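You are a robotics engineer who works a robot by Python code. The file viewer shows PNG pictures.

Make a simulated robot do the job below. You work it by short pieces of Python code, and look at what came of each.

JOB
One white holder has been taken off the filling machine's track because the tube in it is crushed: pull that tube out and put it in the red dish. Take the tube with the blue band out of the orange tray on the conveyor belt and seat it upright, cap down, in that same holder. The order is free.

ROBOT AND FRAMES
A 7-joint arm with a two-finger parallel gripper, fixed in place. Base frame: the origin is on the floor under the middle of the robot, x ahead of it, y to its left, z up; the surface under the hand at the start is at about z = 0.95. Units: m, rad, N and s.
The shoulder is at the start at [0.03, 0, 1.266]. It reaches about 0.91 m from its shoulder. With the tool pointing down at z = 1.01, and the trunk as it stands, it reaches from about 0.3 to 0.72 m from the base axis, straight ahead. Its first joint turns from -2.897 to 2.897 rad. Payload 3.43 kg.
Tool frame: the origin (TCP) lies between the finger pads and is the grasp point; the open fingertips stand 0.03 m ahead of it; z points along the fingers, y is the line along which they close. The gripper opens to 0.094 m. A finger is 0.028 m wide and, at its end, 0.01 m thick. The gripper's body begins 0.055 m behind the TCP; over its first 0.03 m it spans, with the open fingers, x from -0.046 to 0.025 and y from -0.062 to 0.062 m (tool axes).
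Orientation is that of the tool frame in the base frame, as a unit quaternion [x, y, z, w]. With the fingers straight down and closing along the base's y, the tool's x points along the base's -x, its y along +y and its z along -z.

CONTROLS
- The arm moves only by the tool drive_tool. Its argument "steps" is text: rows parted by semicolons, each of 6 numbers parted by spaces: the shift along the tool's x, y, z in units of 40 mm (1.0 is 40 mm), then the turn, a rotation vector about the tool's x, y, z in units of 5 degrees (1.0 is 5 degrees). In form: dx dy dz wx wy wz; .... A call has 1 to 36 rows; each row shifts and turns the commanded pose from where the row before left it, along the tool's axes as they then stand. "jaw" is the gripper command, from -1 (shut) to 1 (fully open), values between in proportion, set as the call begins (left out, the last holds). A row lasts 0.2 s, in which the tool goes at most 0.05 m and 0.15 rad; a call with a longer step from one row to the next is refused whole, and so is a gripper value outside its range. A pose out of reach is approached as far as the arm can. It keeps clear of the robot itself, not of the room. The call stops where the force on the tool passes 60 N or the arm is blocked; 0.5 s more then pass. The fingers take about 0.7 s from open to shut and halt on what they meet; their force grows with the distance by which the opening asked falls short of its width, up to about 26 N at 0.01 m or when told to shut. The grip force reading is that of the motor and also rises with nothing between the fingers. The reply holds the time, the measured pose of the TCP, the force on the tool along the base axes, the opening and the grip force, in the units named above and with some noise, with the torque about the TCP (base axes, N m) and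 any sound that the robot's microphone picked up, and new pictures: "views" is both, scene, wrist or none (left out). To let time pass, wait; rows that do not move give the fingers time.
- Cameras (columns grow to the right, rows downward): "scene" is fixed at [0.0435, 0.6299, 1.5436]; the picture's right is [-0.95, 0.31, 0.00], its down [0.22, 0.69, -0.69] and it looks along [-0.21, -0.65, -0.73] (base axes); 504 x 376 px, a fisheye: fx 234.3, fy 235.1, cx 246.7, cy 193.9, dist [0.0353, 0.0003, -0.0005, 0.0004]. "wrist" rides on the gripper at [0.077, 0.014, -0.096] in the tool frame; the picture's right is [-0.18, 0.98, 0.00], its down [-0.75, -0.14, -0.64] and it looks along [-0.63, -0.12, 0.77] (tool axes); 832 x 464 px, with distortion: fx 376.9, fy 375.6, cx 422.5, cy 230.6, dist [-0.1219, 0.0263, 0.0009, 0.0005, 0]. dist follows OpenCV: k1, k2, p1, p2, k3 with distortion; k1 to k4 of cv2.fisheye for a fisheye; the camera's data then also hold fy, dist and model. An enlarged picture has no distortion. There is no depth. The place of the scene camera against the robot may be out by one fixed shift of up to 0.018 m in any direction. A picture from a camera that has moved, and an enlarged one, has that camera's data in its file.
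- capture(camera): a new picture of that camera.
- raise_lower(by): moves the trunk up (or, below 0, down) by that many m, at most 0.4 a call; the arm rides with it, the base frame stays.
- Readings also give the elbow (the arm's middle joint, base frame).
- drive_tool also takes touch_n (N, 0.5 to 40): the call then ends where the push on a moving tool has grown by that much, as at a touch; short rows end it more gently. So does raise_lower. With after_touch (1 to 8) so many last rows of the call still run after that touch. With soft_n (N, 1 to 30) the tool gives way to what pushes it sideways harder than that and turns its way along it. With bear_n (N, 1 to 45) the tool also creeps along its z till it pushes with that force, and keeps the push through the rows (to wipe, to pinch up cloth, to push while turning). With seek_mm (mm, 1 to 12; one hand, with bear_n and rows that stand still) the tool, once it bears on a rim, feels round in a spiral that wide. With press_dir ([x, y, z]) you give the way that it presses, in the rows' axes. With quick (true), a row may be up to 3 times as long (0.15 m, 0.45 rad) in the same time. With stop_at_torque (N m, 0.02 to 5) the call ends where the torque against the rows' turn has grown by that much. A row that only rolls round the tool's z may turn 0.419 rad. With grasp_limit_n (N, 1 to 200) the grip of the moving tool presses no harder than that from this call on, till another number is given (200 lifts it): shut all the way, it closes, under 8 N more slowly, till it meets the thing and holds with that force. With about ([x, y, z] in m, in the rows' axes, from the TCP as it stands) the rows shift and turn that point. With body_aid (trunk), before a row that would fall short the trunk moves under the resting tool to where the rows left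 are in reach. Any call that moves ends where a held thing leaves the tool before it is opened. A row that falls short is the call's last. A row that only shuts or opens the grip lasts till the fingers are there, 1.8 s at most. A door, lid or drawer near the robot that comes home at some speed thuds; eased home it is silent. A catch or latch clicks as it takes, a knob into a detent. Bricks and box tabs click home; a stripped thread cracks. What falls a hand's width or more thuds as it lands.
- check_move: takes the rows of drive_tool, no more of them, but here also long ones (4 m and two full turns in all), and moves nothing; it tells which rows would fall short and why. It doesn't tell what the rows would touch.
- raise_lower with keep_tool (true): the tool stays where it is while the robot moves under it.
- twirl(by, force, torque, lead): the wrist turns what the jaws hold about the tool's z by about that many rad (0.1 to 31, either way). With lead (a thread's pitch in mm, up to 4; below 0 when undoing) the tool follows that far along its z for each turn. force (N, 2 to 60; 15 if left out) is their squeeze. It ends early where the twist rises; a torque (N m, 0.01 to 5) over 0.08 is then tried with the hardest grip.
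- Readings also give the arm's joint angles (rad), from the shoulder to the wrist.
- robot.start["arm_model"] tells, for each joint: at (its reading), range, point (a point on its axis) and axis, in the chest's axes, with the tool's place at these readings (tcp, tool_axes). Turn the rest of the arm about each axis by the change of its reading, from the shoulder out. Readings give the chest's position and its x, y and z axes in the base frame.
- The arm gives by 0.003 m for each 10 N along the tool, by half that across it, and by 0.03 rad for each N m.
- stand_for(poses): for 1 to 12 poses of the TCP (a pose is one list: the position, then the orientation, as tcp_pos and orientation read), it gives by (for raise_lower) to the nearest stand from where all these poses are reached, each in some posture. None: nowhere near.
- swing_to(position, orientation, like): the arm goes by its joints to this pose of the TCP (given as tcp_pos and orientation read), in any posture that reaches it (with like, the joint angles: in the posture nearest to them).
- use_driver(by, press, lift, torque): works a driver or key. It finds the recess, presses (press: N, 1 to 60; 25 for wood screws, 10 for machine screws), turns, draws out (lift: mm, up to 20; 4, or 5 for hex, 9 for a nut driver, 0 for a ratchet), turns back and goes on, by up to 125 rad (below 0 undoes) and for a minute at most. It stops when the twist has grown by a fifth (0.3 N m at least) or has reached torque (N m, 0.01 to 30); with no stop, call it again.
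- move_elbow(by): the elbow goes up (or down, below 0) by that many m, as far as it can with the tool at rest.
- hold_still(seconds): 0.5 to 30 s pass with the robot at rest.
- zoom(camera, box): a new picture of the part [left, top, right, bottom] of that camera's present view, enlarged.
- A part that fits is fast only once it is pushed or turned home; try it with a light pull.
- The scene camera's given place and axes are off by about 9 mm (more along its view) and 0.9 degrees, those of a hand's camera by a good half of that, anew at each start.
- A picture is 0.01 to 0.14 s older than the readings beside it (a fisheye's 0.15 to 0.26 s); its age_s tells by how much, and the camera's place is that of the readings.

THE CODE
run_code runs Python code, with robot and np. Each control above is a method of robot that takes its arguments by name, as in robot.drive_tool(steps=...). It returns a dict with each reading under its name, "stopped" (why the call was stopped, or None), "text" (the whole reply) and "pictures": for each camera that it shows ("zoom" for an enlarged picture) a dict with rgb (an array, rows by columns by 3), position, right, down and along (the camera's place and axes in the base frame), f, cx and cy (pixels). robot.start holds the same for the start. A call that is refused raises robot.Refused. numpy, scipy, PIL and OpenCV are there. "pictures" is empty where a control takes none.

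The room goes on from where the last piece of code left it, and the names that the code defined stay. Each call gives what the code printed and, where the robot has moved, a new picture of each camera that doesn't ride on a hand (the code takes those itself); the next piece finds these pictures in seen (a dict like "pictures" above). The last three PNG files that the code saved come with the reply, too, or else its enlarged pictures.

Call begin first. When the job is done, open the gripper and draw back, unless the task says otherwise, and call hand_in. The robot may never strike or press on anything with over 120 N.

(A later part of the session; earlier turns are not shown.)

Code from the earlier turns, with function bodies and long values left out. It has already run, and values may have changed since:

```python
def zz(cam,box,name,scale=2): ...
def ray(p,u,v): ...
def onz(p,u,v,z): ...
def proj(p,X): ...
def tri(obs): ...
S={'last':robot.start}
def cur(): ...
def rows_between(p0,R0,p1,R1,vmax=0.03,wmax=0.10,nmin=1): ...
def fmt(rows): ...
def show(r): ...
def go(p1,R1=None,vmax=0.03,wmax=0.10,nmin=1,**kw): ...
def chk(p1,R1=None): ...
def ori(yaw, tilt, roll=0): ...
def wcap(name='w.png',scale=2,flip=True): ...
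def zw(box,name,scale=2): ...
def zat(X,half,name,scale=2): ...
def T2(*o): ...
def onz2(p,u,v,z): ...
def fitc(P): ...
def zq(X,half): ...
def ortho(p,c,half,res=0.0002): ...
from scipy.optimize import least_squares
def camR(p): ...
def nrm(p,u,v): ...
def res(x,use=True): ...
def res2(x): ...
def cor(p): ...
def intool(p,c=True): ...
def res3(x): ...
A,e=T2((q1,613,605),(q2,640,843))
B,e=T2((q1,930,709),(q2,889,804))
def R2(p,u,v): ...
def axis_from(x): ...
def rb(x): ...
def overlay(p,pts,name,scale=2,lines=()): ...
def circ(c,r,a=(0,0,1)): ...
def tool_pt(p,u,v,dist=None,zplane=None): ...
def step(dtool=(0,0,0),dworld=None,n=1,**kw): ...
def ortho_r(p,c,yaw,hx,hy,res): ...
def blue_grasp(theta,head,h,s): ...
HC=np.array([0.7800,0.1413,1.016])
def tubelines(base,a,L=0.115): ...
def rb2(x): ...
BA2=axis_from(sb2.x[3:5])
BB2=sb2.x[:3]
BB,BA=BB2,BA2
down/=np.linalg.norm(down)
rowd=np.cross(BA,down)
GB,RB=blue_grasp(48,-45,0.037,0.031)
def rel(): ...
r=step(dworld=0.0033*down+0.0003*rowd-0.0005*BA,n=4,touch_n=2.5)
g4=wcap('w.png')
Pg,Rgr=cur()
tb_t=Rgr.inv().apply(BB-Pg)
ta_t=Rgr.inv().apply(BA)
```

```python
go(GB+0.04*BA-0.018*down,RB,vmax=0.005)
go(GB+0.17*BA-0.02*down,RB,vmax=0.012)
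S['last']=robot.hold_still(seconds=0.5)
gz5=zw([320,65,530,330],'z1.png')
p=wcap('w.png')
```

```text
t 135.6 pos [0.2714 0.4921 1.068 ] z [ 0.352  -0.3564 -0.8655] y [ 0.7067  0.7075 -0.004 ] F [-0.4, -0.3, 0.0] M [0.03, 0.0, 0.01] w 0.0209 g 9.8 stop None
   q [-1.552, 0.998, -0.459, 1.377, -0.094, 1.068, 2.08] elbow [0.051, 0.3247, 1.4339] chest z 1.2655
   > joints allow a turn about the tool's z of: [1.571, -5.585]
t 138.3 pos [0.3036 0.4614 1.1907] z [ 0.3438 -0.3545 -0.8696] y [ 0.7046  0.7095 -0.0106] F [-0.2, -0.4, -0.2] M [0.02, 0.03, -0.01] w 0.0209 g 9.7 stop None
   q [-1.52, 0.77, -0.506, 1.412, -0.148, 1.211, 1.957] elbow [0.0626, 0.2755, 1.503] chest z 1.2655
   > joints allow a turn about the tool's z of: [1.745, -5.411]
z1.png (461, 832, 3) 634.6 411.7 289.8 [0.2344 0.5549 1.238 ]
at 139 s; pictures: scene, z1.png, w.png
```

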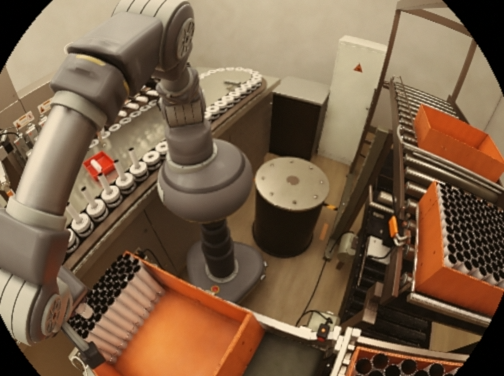

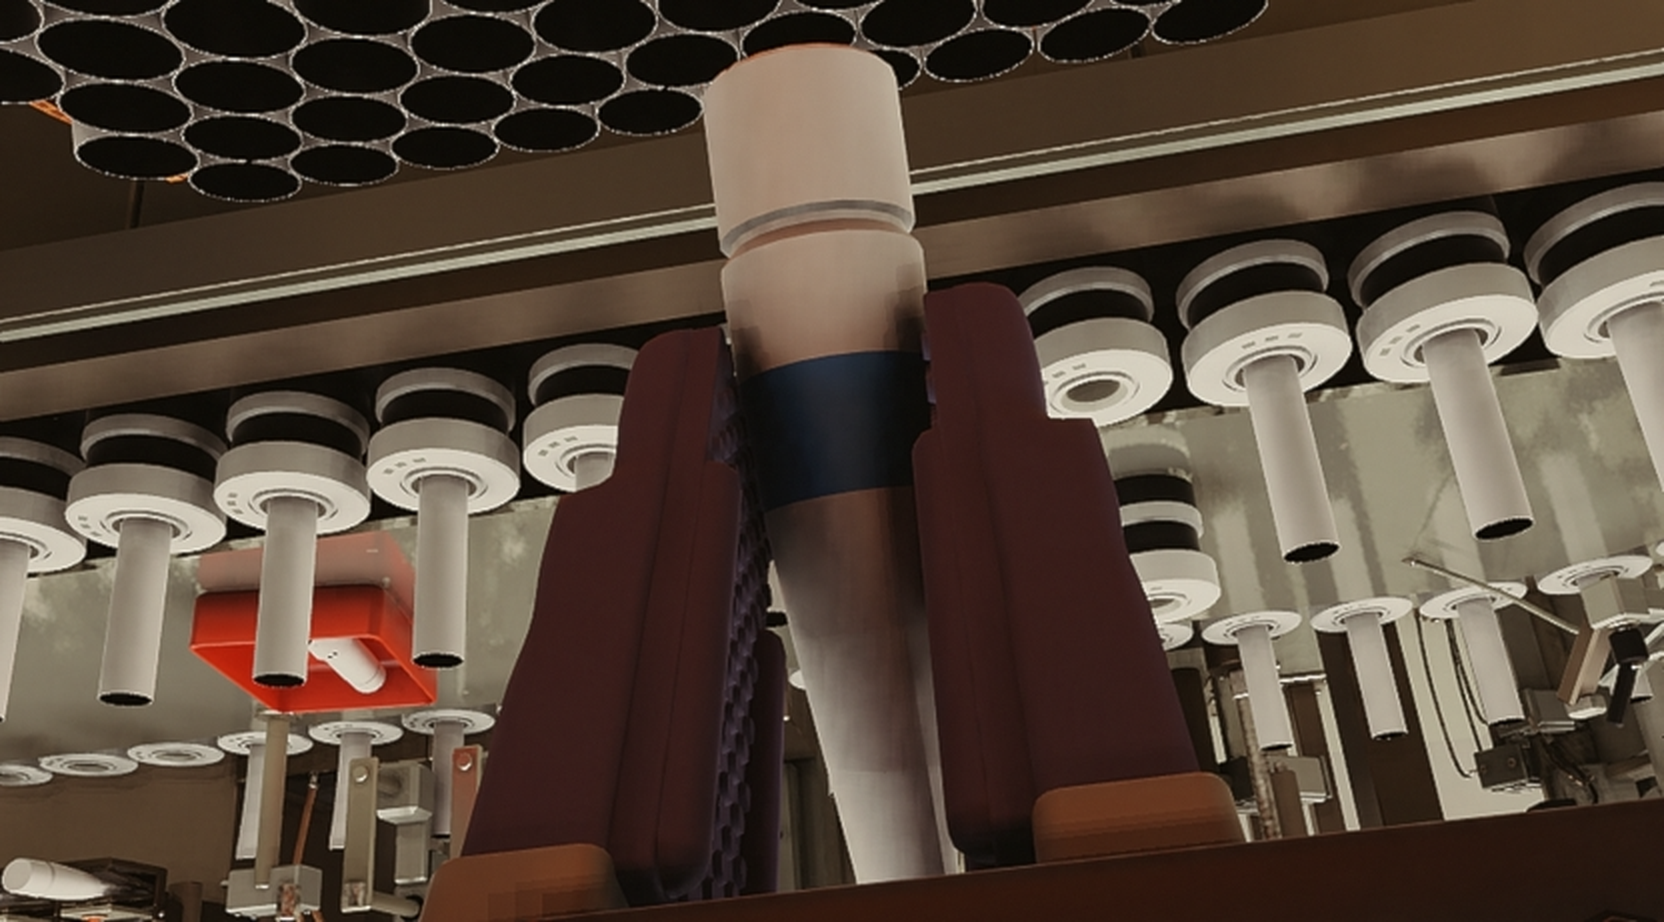

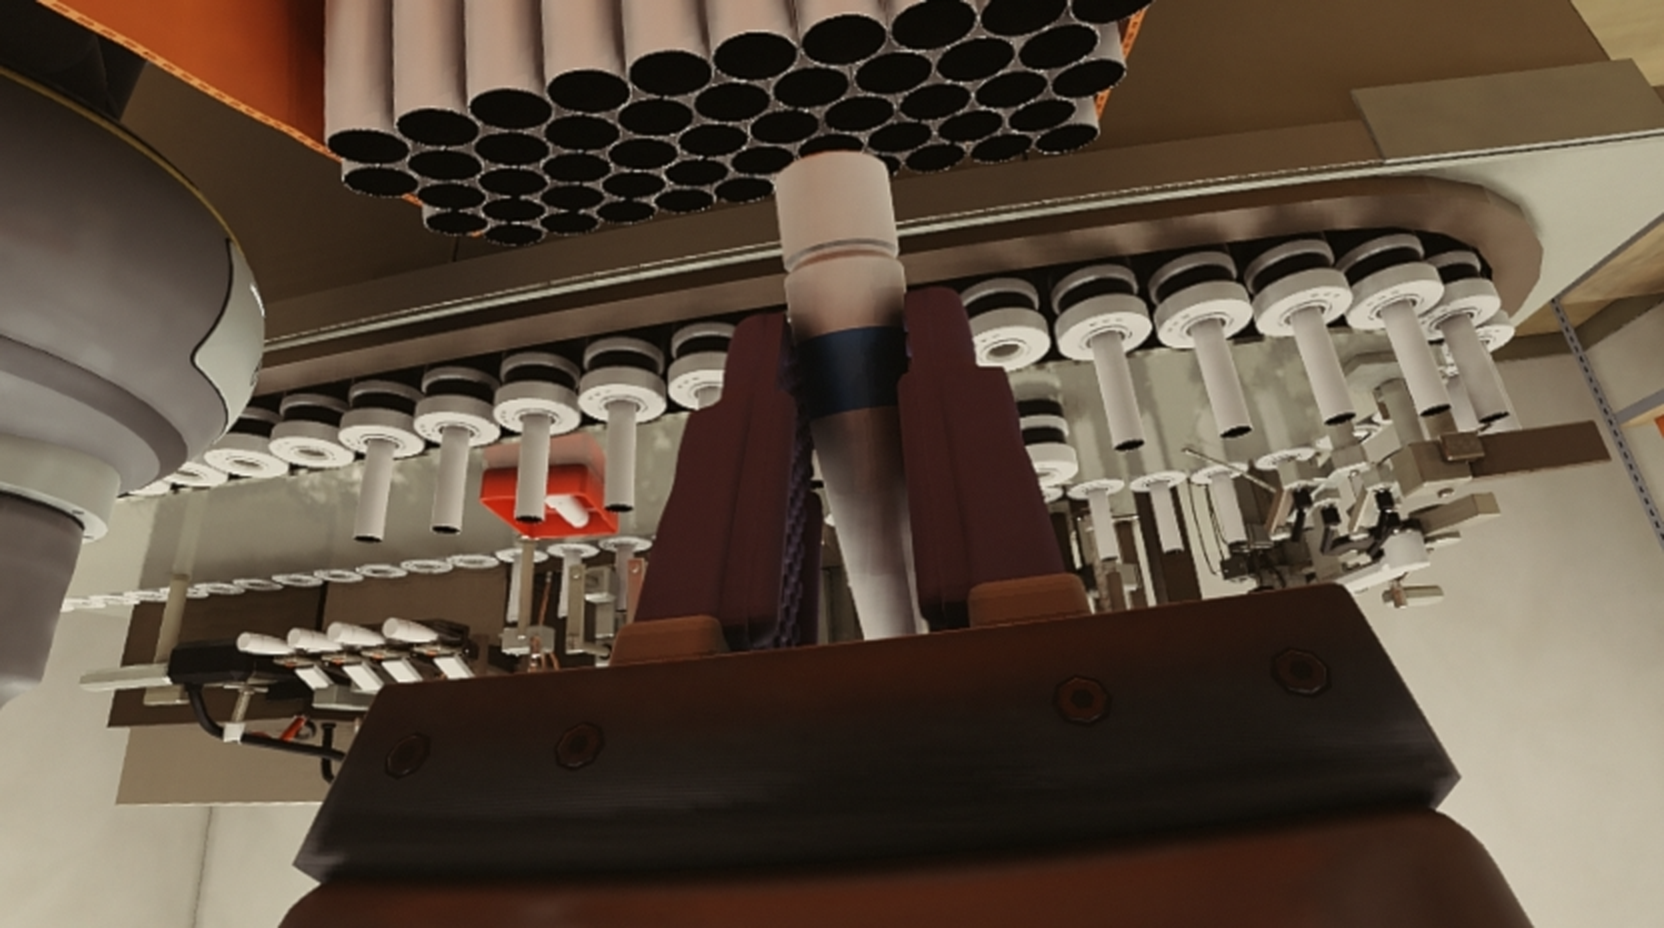

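```python
go([0.45,0.33,1.22],ori(-12,32),vmax=0.016,wmax=0.06)
go([0.62,0.12,1.21],ori(22,36),vmax=0.016,wmax=0.06)
RH=ori(32,48.2)
go([0.72,0.105,1.16],RH,vmax=0.012,wmax=0.05)
S['last']=robot.hold_still(seconds=0.5)
gz6=zw([320,65,530,330],'z1.png')
p=wcap('w.png'); overlay(p,[HC],'w.png',lines=[circ(HC,0.0212),circ(HC,0.036)])
sc3=zz('scene',[0,160,90,260],'z2.png',2)
```

```text
t 142.1 pos [0.45   0.3292 1.2207] z [ 0.5165 -0.1075 -0.8495] y [0.2046 0.9789 0.0005] F [0.0, -0.5, -0.6] M [-0.01, -0.01, -0.01] w 0.0209 g 9.3 stop None
   q [-1.237, 0.48, -0.51, 1.826, -0.417, 0.625, 1.33] elbow [0.1099, 0.1792, 1.5759] chest z 1.2655
   > joints allow a turn about the tool's z of: [2.793, -4.712]
t 146.5 pos [0.6176 0.1203 1.2114] z [ 0.5513  0.2142 -0.8063] y [-0.3685  0.9296 -0.0051] F [0.0, 0.8, -0.3] M [0.01, 0.0, -0.01] w 0.0209 g 9.6 stop None
   q [0.141, 0.515, 0.391, 1.803, -0.232, 0.239, -0.026] elbow [0.2382, -0.0146, 1.5673] chest z 1.2655
   > joints allow a turn about the tool's z of: [4.189, -3.84]
t 149.1 pos [0.7206 0.1053 1.1589] z [ 0.6287  0.4017 -0.6658] y [-0.5346  0.8451  0.0051] F [-0.8, -0.2, 0.1] M [-0.01, 0.0, -0.03] w 0.0209 g 9.3 stop None
   q [0.401, 0.927, 0.71, 1.501, -0.347, 0.141, -0.367] elbow [0.3231, -0.0971, 1.4595] chest z 1.2655
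   > joints allow a turn about the tool's z of: [4.712, -3.316]
z1.png (461, 832, 3) 634.6 411.7 289.8 [0.6108 0.0512 1.1645]
z2.png {'position': array([0.0435, 0.6299, 1.5436]), 'right': array([-0.9515,  0.3078,  0.    ]), 'down': array([ 0.2242,  0.693 , -0.6852]), 'along': array([-0.2109, -0.652 , -0.7283]), 'f': 557.5, 'cx': 936.1, 'cy': 189.1, 'age_s': 0.212} (504, 504, 3)
at 150 s; pictures: scene, z1.png, w.png, z2.png
```

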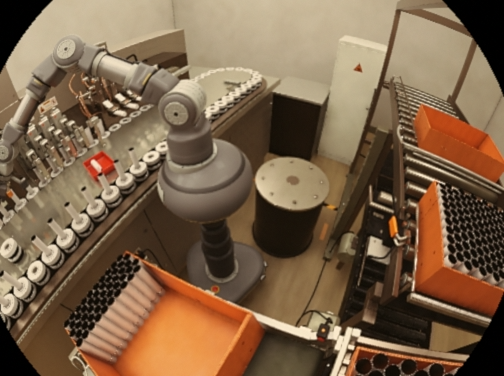

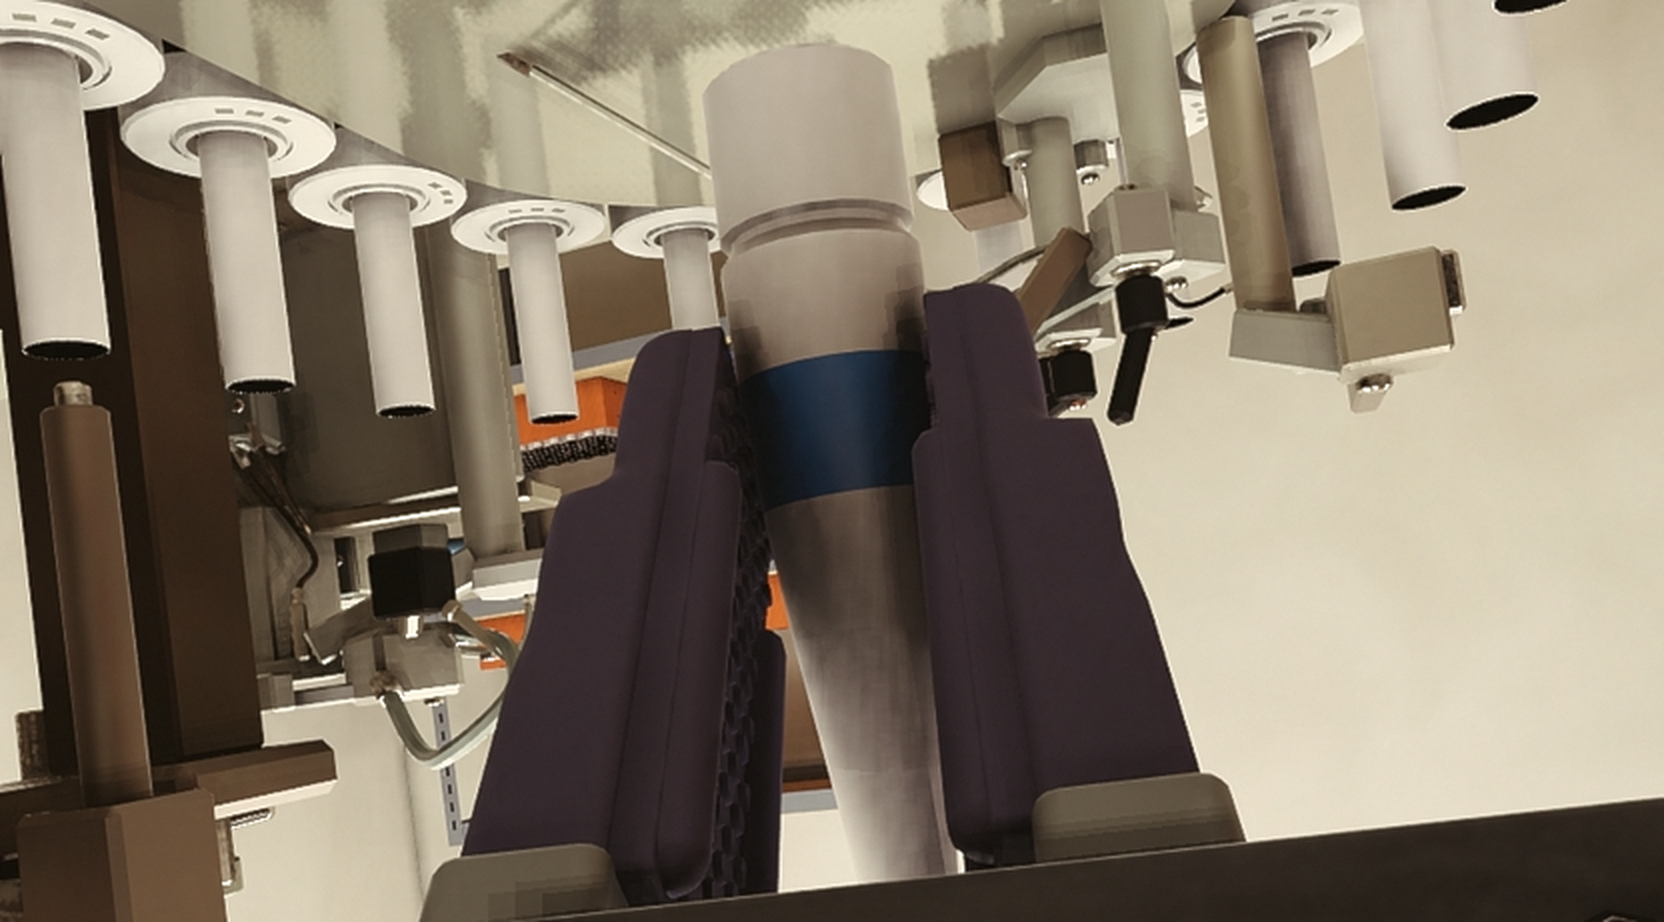

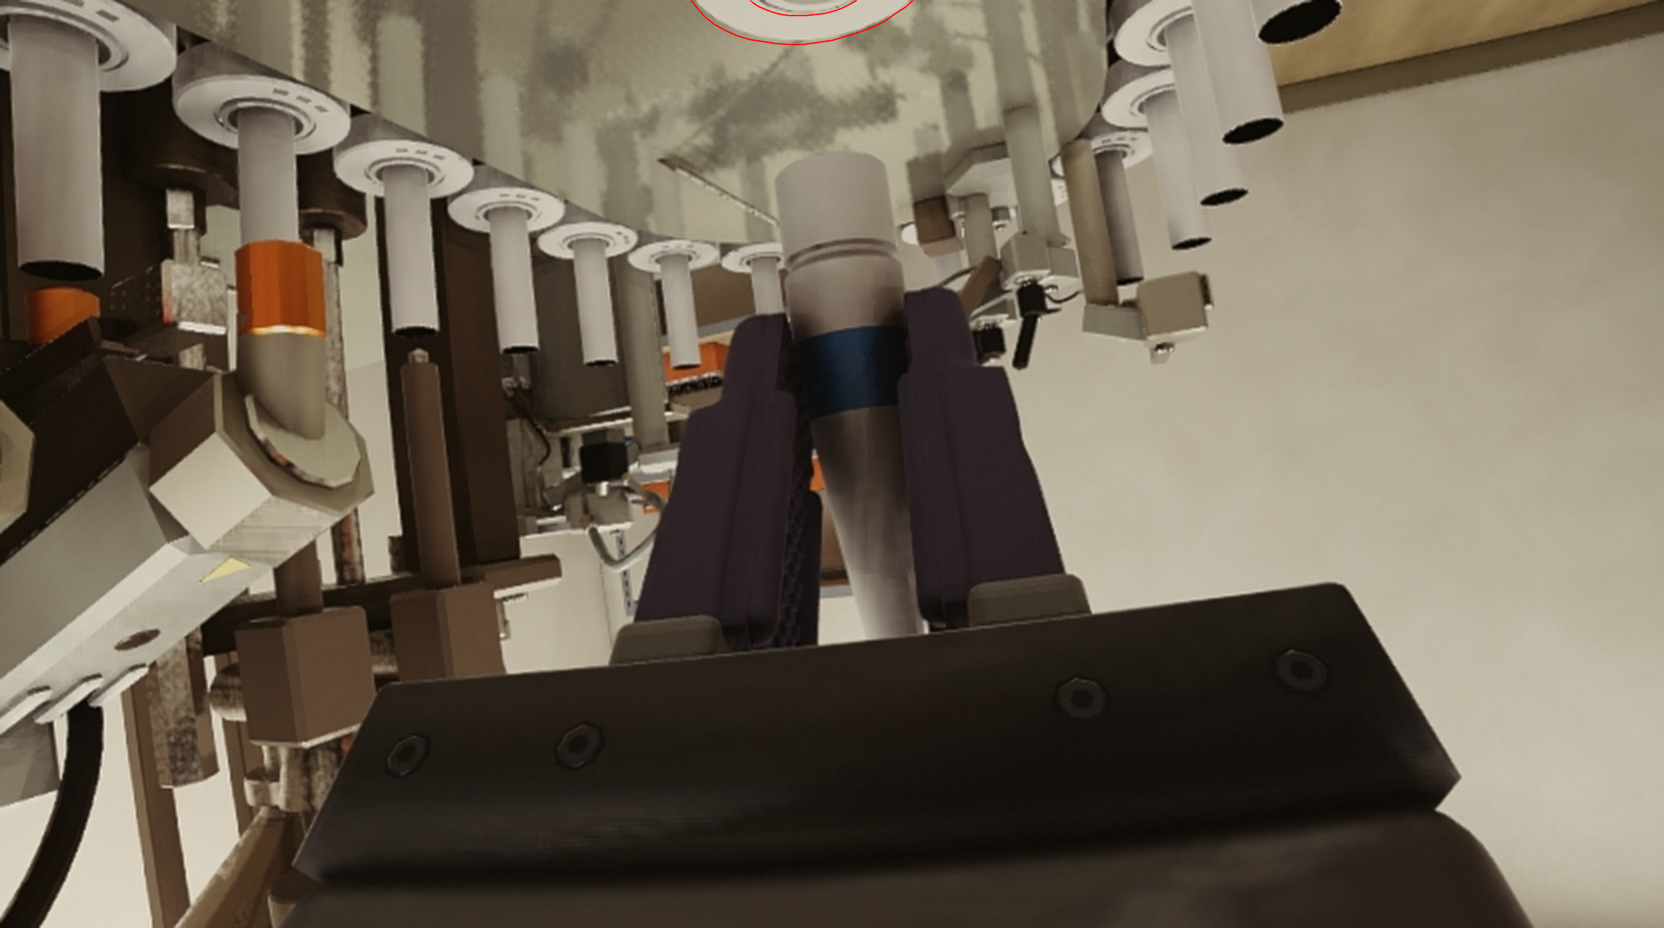

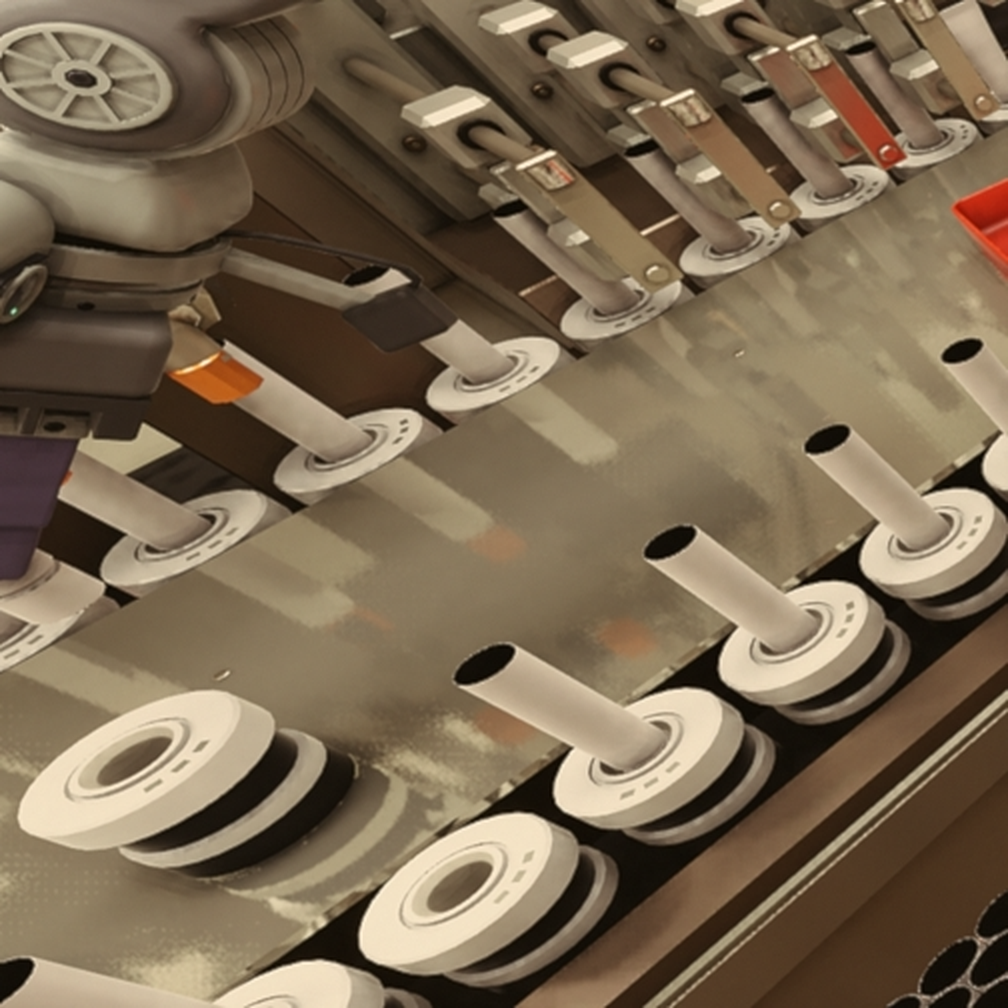

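```python
qt=intool(gz6)
def lateral(u1,v1,u2,v2,h):
    c=tb_t+h*ta_t; ys=[]
    for u,v in ((u1,v1),(u2,v2)):
        o,d=R2(qt,u,v); n=np.cross(ta_t,d); n/=np.linalg.norm(n); n*=np.sign(n[1]); ys.append(n@(o-c))
    return 'offset %.4f width %.4f'%(np.mean(ys),ys[1]-ys[0])
print(lateral(703,97,897,76,0.002),lateral(720,240,914,217,0.018),lateral(722,270,924,248,0.022),lateral(857,880,958,868,0.09))
def captarget(zc,R): return np.array([HC[0],HC[1],zc])-R.apply(tb_t)
tb_t[1]+=0.0008
print(RH.apply(ta_t))
go(captarget(1.016+0.045,RH),RH,vmax=0.008)
go(captarget(1.016+0.012,RH),RH,vmax=0.004,touch_n=2.5)
S['last']=robot.hold_still(seconds=0.6)
p=wcap('w.png'); overlay(p,[HC],'w.png',lines=[circ(HC,0.0212),circ(HC,0.036),circ(HC,0.0159)])
i1=zw([335,0,495,150],'z1.png')
sc3=zz('scene',[0,222,36,266],'z2.png',2)
```

```text
offset -0.0008 width 0.0227 offset -0.0011 width 0.0227 offset -0.0008 width 0.0235 offset -0.0006 width 0.0116
[-0.0006 -0.0001  1.    ]
t 151.8 pos [0.7622 0.1271 1.1185] z [ 0.6367  0.3939 -0.6629] y [-0.5269  0.8499 -0.0011] F [0.2, -0.4, -0.3] M [-0.02, -0.01, -0.03] w 0.0209 g 9.0 stop None
   q [0.281, 1.073, 0.651, 1.293, -0.361, 0.164, -0.368] elbow [0.3591, -0.0697, 1.414] chest z 1.2655
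   > joints allow a turn about the tool's z of: [4.538, -3.316]
t 154.3 pos [0.7627 0.1298 1.0865] z [ 0.6335  0.389  -0.6689] y [-0.528   0.8492 -0.0062] F [-0.1, -0.9, -0.6] M [-0.02, 0.02, 0.03] w 0.0209 g 9.4 stop None
   q [0.26, 1.122, 0.623, 1.286, -0.37, 0.12, -0.374] elbow [0.3623, -0.0681, 1.3962] chest z 1.2655
   > joints allow a turn about the tool's z of: [4.712, -3.316]
z1.png (461, 832, 3) 1062.4 438.7 690.0 [0.6504 0.0803 1.0935]
z2.png {'position': array([0.0435, 0.6299, 1.5436]), 'right': array([-0.9515,  0.3078,  0.    ]), 'down': array([ 0.2242,  0.693 , -0.6852]), 'along': array([-0.2109, -0.652 , -0.7283]), 'f': 1035.3, 'cx': 1752.2, 'cy': -86.5, 'age_s': 0.206} (504, 504, 3)
at 155 s; pictures: scene, w.png, z1.png, z2.png
```

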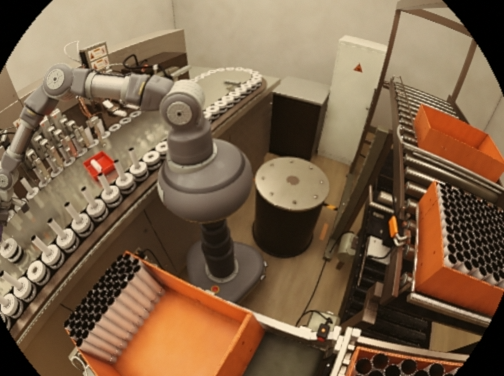

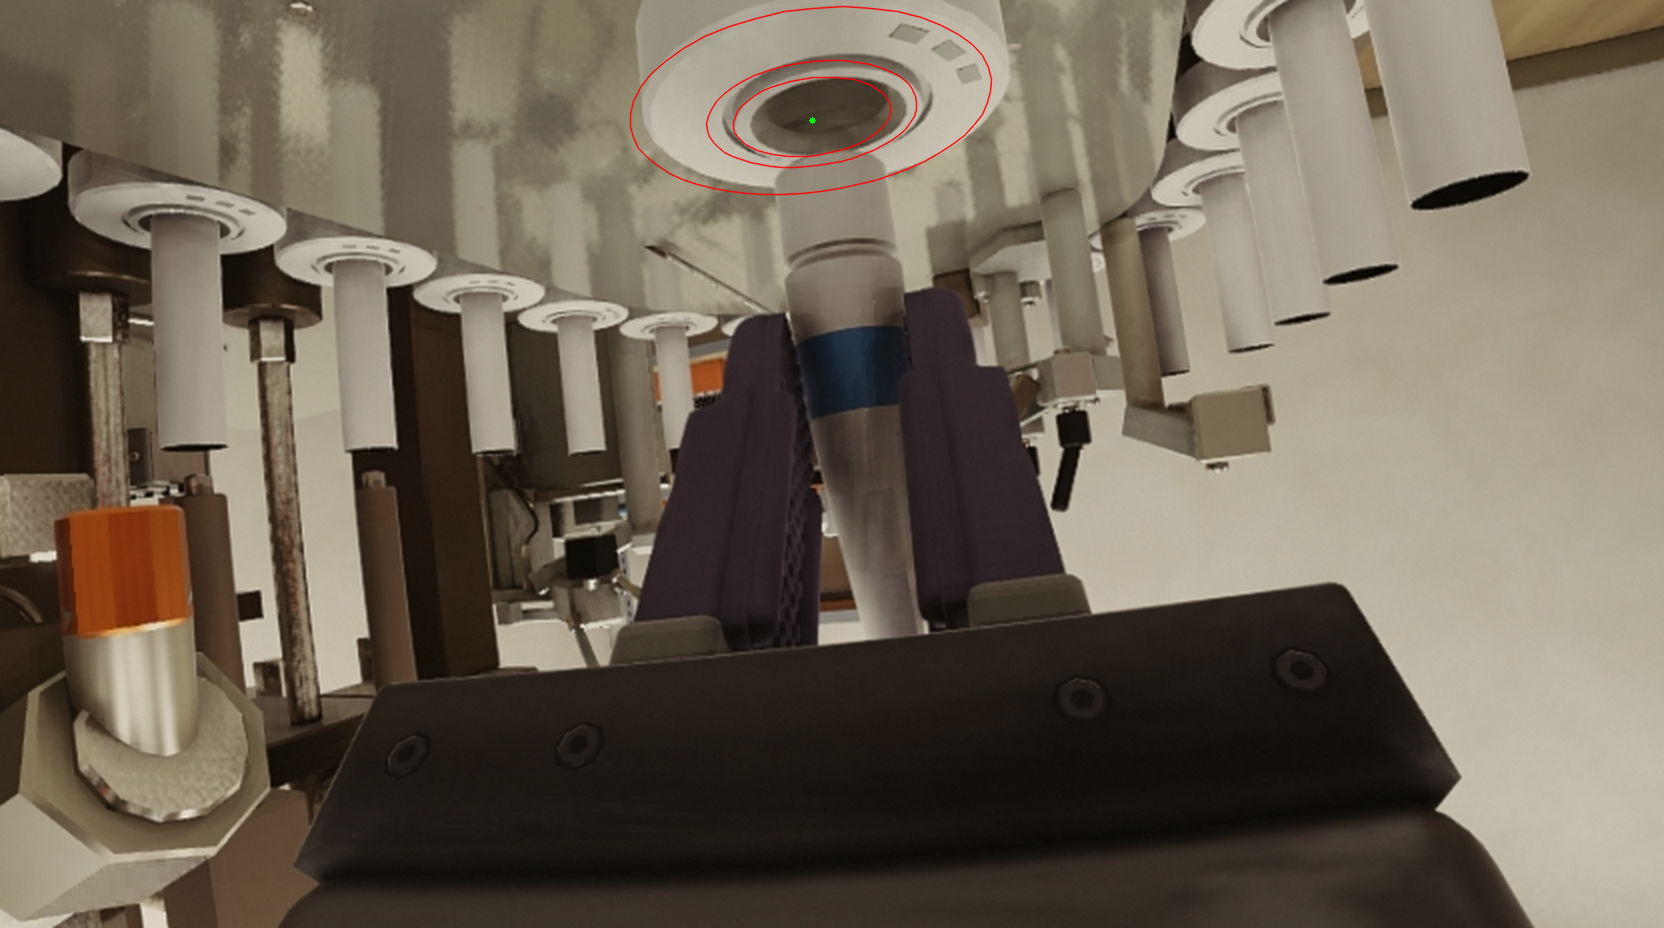

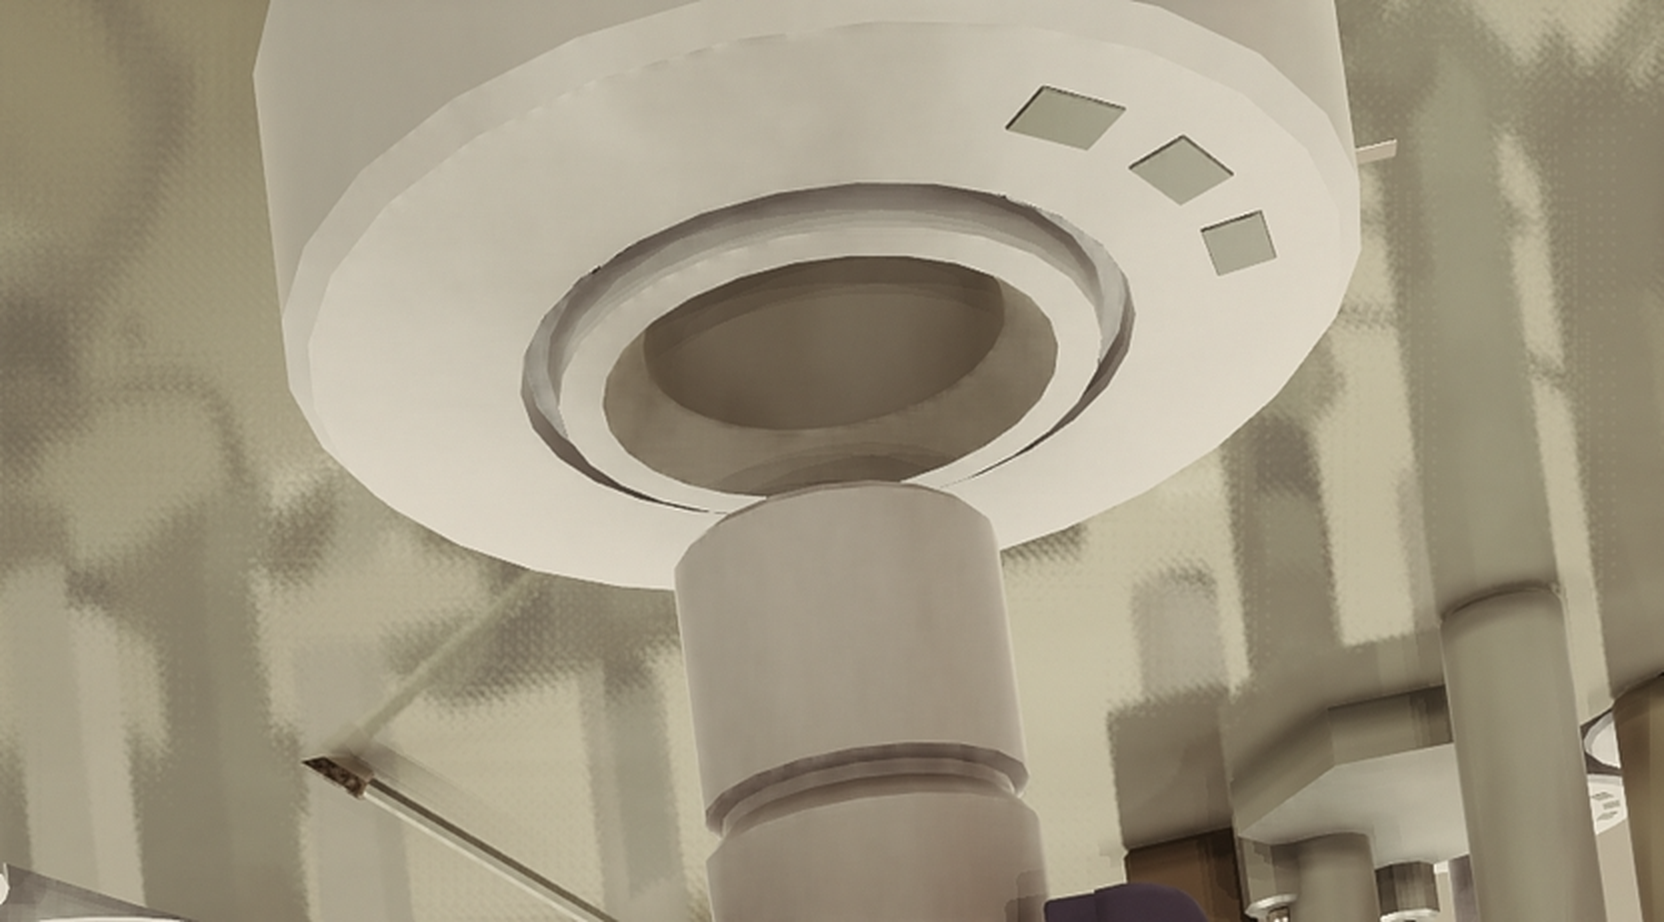

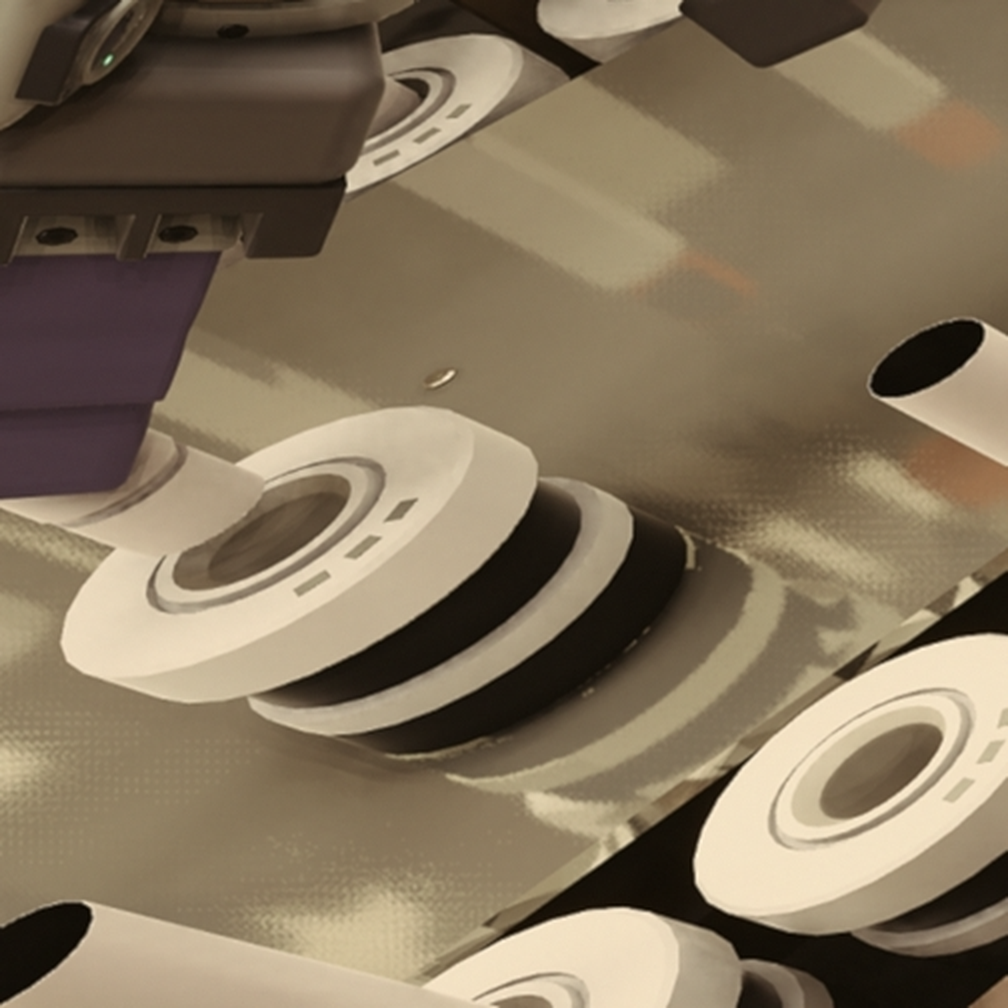

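```python
tb_t[1]=0.0001
def hole_in_tool(pz,groove,mouth):
    qt=intool(pz); P,R=cur(); up=R.inv().apply([0,0,1.0])
    def rr(c):
        out=[]
        for pts,r,dz in ((groove,0.0213,0),(mouth,0.0159,0.0006)):
            for u,v in pts:
                o,d=R2(qt,u,v); cc=c+dz*up; X=o+d*((cc-o)@up)/(d@up); out.append(np.linalg.norm(X-cc)-r)
        return np.array(out)*1000
    s=least_squares(rr,tb_t-0.012*up,x_scale=0.001); return s.x,s.fun
c,fn=hole_in_tool(i1,[(521,388),(595,268),(880,183),(1060,215),(1136,315),(1040,442),(640,497),(560,455)],[(604,395),(660,316),(870,256),(1000,279),(1057,350),(960,460),(700,488),(630,448)])
P,R=cur(); fH=np.array([np.cos(np.radians(32)),np.sin(np.radians(32)),0]); lH=np.array([-fH[1],fH[0],0])
e=R.apply(c-tb_t); print(fn.round(1),'hole - cap: fwd %.4f left %.4f up %.4f'%(e@fH,e@lH,e[2]),'hole world',P+R.apply(c))
def az(p,u,v):
    o,d=R2(p,u,v); return np.arctan2(d[1],d[0])
dist=np.linalg.norm(HC[:2]-sc3['position'][:2])
a_cap=(az(sc3,255,475)+az(sc3,160,557))/2; print('cap width',(az(sc3,255,475)-az(sc3,160,557))*dist,(az(sc3,150,430)-az(sc3,70,527))*dist)
a_cap2=(az(sc3,175,441)+az(sc3,75,529))/2
g=[az(sc3,u,v) for u,v in [(383,478),(375,463),(360,457),(148,595),(155,609),(170,614)]]
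a_h=(max(g)+min(g))/2; print('groove width',(max(g)-min(g))*dist)
n=np.array([-np.sin(a_h),np.cos(a_h),0]); print('scene: hole - cap across view',(a_h-a_cap)*dist,(a_h-a_cap2)*dist,'dir',n,n@fH,n@lH,'wrist predicts',e@n)
```

```text
[ 0.2  0.5  0.4  0.4  0.  -0.6 -0.5 -0.3 -0.  -0.3 -0.6 -0.4 -0.1  0.6
  0.6 -0.1] hole - cap: fwd -0.0007 left 0.0012 up -0.0124 hole world [0.7793 0.1413 1.0158]
cap width -0.02143484668964268 -0.02244999388984066
groove width 0.04245945570502272
scene: hole - cap across view -0.0008224313735622288 -0.0009055436520767231 dir [0.5524 0.8336 0.    ] 0.9102063684691709 0.4141550033479782 wrist predicts -0.00011800560724522433
at 155 s; pictures: none, as the robot has not moved
```

```python
step(dworld=-0.0012*fH+0.0012*lH+np.array([0,0,-0.008]),n=5,touch_n=2.5)
S['last']=robot.hold_still(seconds=0.6)
i2=zw([335,20,495,170],'z1.png')
sc4=zz('scene',[0,222,36,266],'z2.png',2)
```

```text
t 156.5 pos [0.7615 0.132  1.0792] z [ 0.6335  0.389  -0.6689] y [-0.528   0.8492 -0.0062] F [0.8, -1.0, -0.8] M [-0.05, -0.01, 0.0] w 0.0209 g 9.0 stop None
   q [0.258, 1.134, 0.62, 1.285, -0.372, 0.108, -0.375] elbow [0.3672, -0.0643, 1.3921] chest z 1.2655
   > joints allow a turn about the tool's z of: [4.712, -3.316]
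z1.png (461, 832, 3) 1080.7 439.0 635.7 [0.6519 0.0789 1.0857]
z2.png {'position': array([0.0435, 0.6299, 1.5436]), 'right': array([-0.9515,  0.3078,  0.    ]), 'down': array([ 0.2242,  0.693 , -0.6852]), 'along': array([-0.2109, -0.652 , -0.7283]), 'f': 1035.3, 'cx': 1752.2, 'cy': -86.5, 'age_s': 0.183} (504, 504, 3)
at 157 s; pictures: scene, z1.png, z2.png
```

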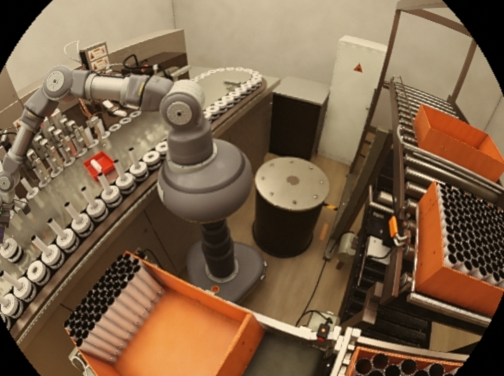

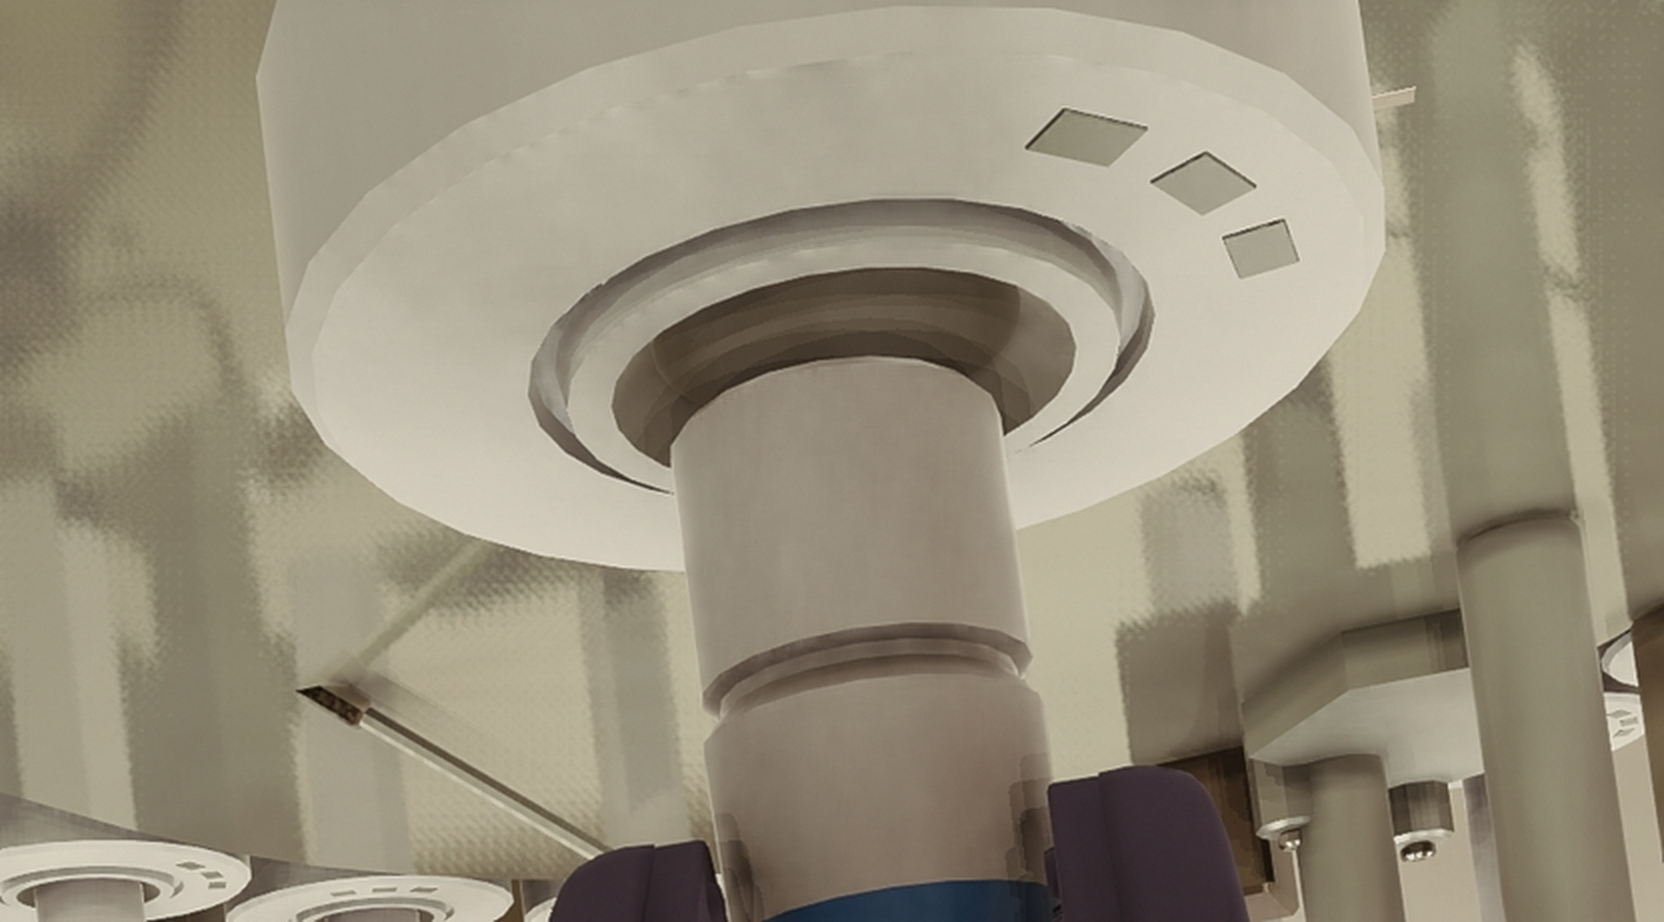

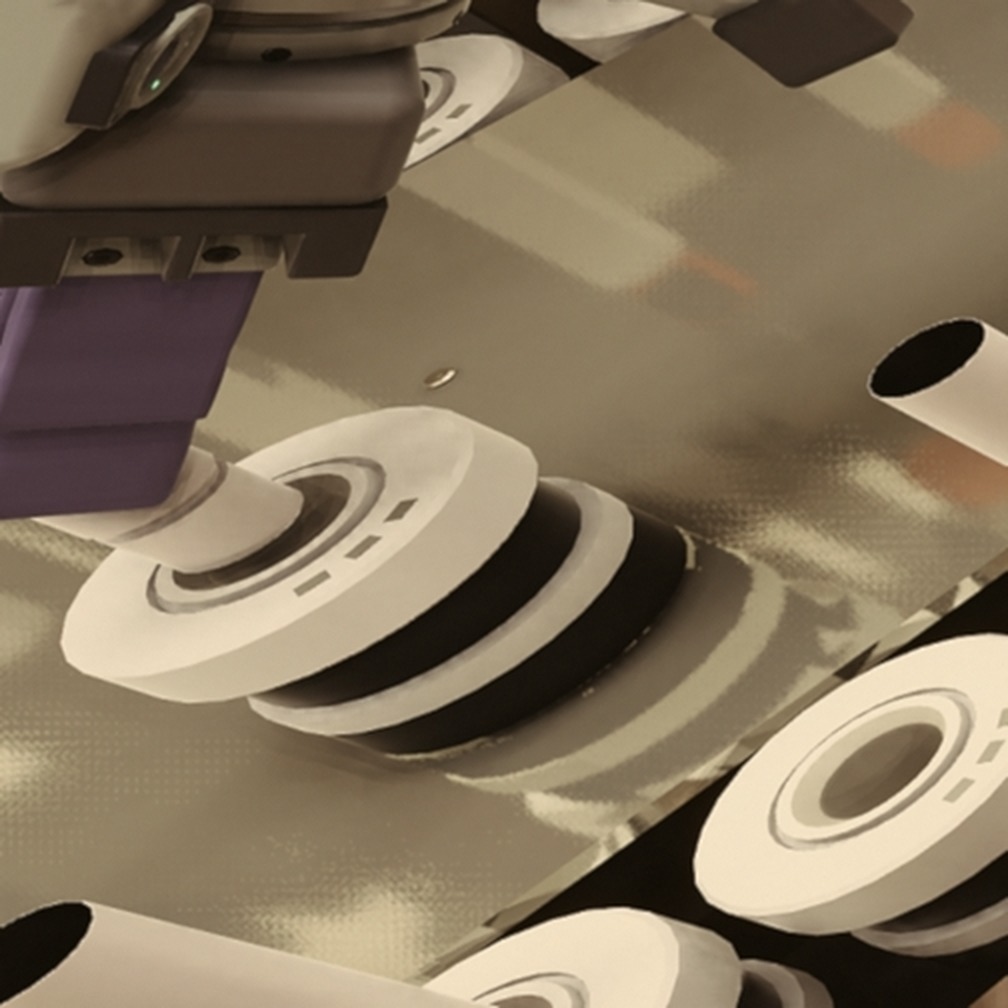

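```python
c,fn=hole_in_tool(i2,[(528,388),(604,284),(900,198),(1070,224),(1154,318),(1060,427),(640,485),(565,447)],[(612,408),(665,330),(890,267),(1015,285),(1076,350),(1045,402),(668,465),(630,443)])
P,R=cur(); e=R.apply(c-tb_t); print(fn.round(1),'hole - cap: fwd %.4f left %.4f up %.4f'%(e@fH,e@lH,e[2]))
a_cap=(az(sc4,298,492)+az(sc4,185,572))/2; print('scene',(a_h-a_cap)*dist,(az(sc4,298,492)-az(sc4,185,572))*dist)
r=step(dworld=np.clip(e@lH,-0.0015,0.0015)*lH+np.array([0,0,-0.003]),n=3,touch_n=2.5)
if not r['stopped']: r=step(dworld=[0,0,-0.010],n=8,touch_n=2.5)
S['last']=robot.hold_still(seconds=0.8); show(S['last'])
i3=zw([335,40,495,190],'z1.png')
sc5=zz('scene',[0,222,36,266],'z2.png',2)
```

```text
[ 0.2  0.2  0.6  0.4  0.2 -0.6 -0.4 -0.4  0.1 -0.5 -0.7 -0.4  0.2  0.2
  0.4  0.4] hole - cap: fwd 0.0001 left 0.0009 up -0.0040
scene -0.0013370956855998824 -0.022541007629675536
t 158.1 pos [0.7616 0.1308 1.0756] z [ 0.6335  0.389  -0.6689] y [-0.528   0.8492 -0.0062] F [0.6, -0.2, -0.6] M [0.01, -0.02, 0.01] w 0.0209 g 9.7 stop None
   q [0.257, 1.138, 0.616, 1.288, -0.372, 0.103, -0.375] elbow [0.3666, -0.0682, 1.3901] chest z 1.2655
   > joints allow a turn about the tool's z of: [4.712, -3.316]
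t 159.4 pos [0.7605 0.1305 1.0758] z [ 0.6344  0.3913 -0.6666] y [-0.5289  0.8487 -0.0051] F [-0.2, -0.1, 1.4] M [0.02, -0.04, 0.02] w 0.0209 g 9.7 stop stopped in row 4: the force on the tool changed by as much as was asked; the commanded pose now lies on the row's line, as far along as the tool got
   q [0.258, 1.143, 0.62, 1.286, -0.374, 0.099, -0.379] elbow [0.3671, -0.0664, 1.3915] chest z 1.2654
   > joints allow a turn about the tool's z of: [4.712, -3.316]
   > stopped in row 4: the force on the tool changed by as much as was asked; the commanded pose now lies on the row's line, as far along as the tool got
t 160.2 pos [0.7609 0.1304 1.0759] z [ 0.631   0.3922 -0.6693] y [-0.5268  0.85    0.0014] F [1.2, 0.0, 1.9] M [-0.02, -0.02, -0.03] w 0.0209 g 9.7 stop None
   q [0.262, 1.147, 0.627, 1.279, -0.374, 0.112, -0.38] elbow [0.3716, -0.0685, 1.3899] chest z 1.2655
   > mean force: [0.03, -0.64, 1.66]
z1.png (461, 832, 3) 1096.4 439.0 579.4 [0.65   0.0783 1.0824]
z2.png {'position': array([0.0435, 0.6299, 1.5436]), 'right': array([-0.9515,  0.3078,  0.    ]), 'down': array([ 0.2242,  0.693 , -0.6852]), 'along': array([-0.2109, -0.652 , -0.7283]), 'f': 1035.3, 'cx': 1752.2, 'cy': -86.5, 'age_s': 0.186} (504, 504, 3)
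at 160 s; pictures: scene, z1.png, z2.png
```

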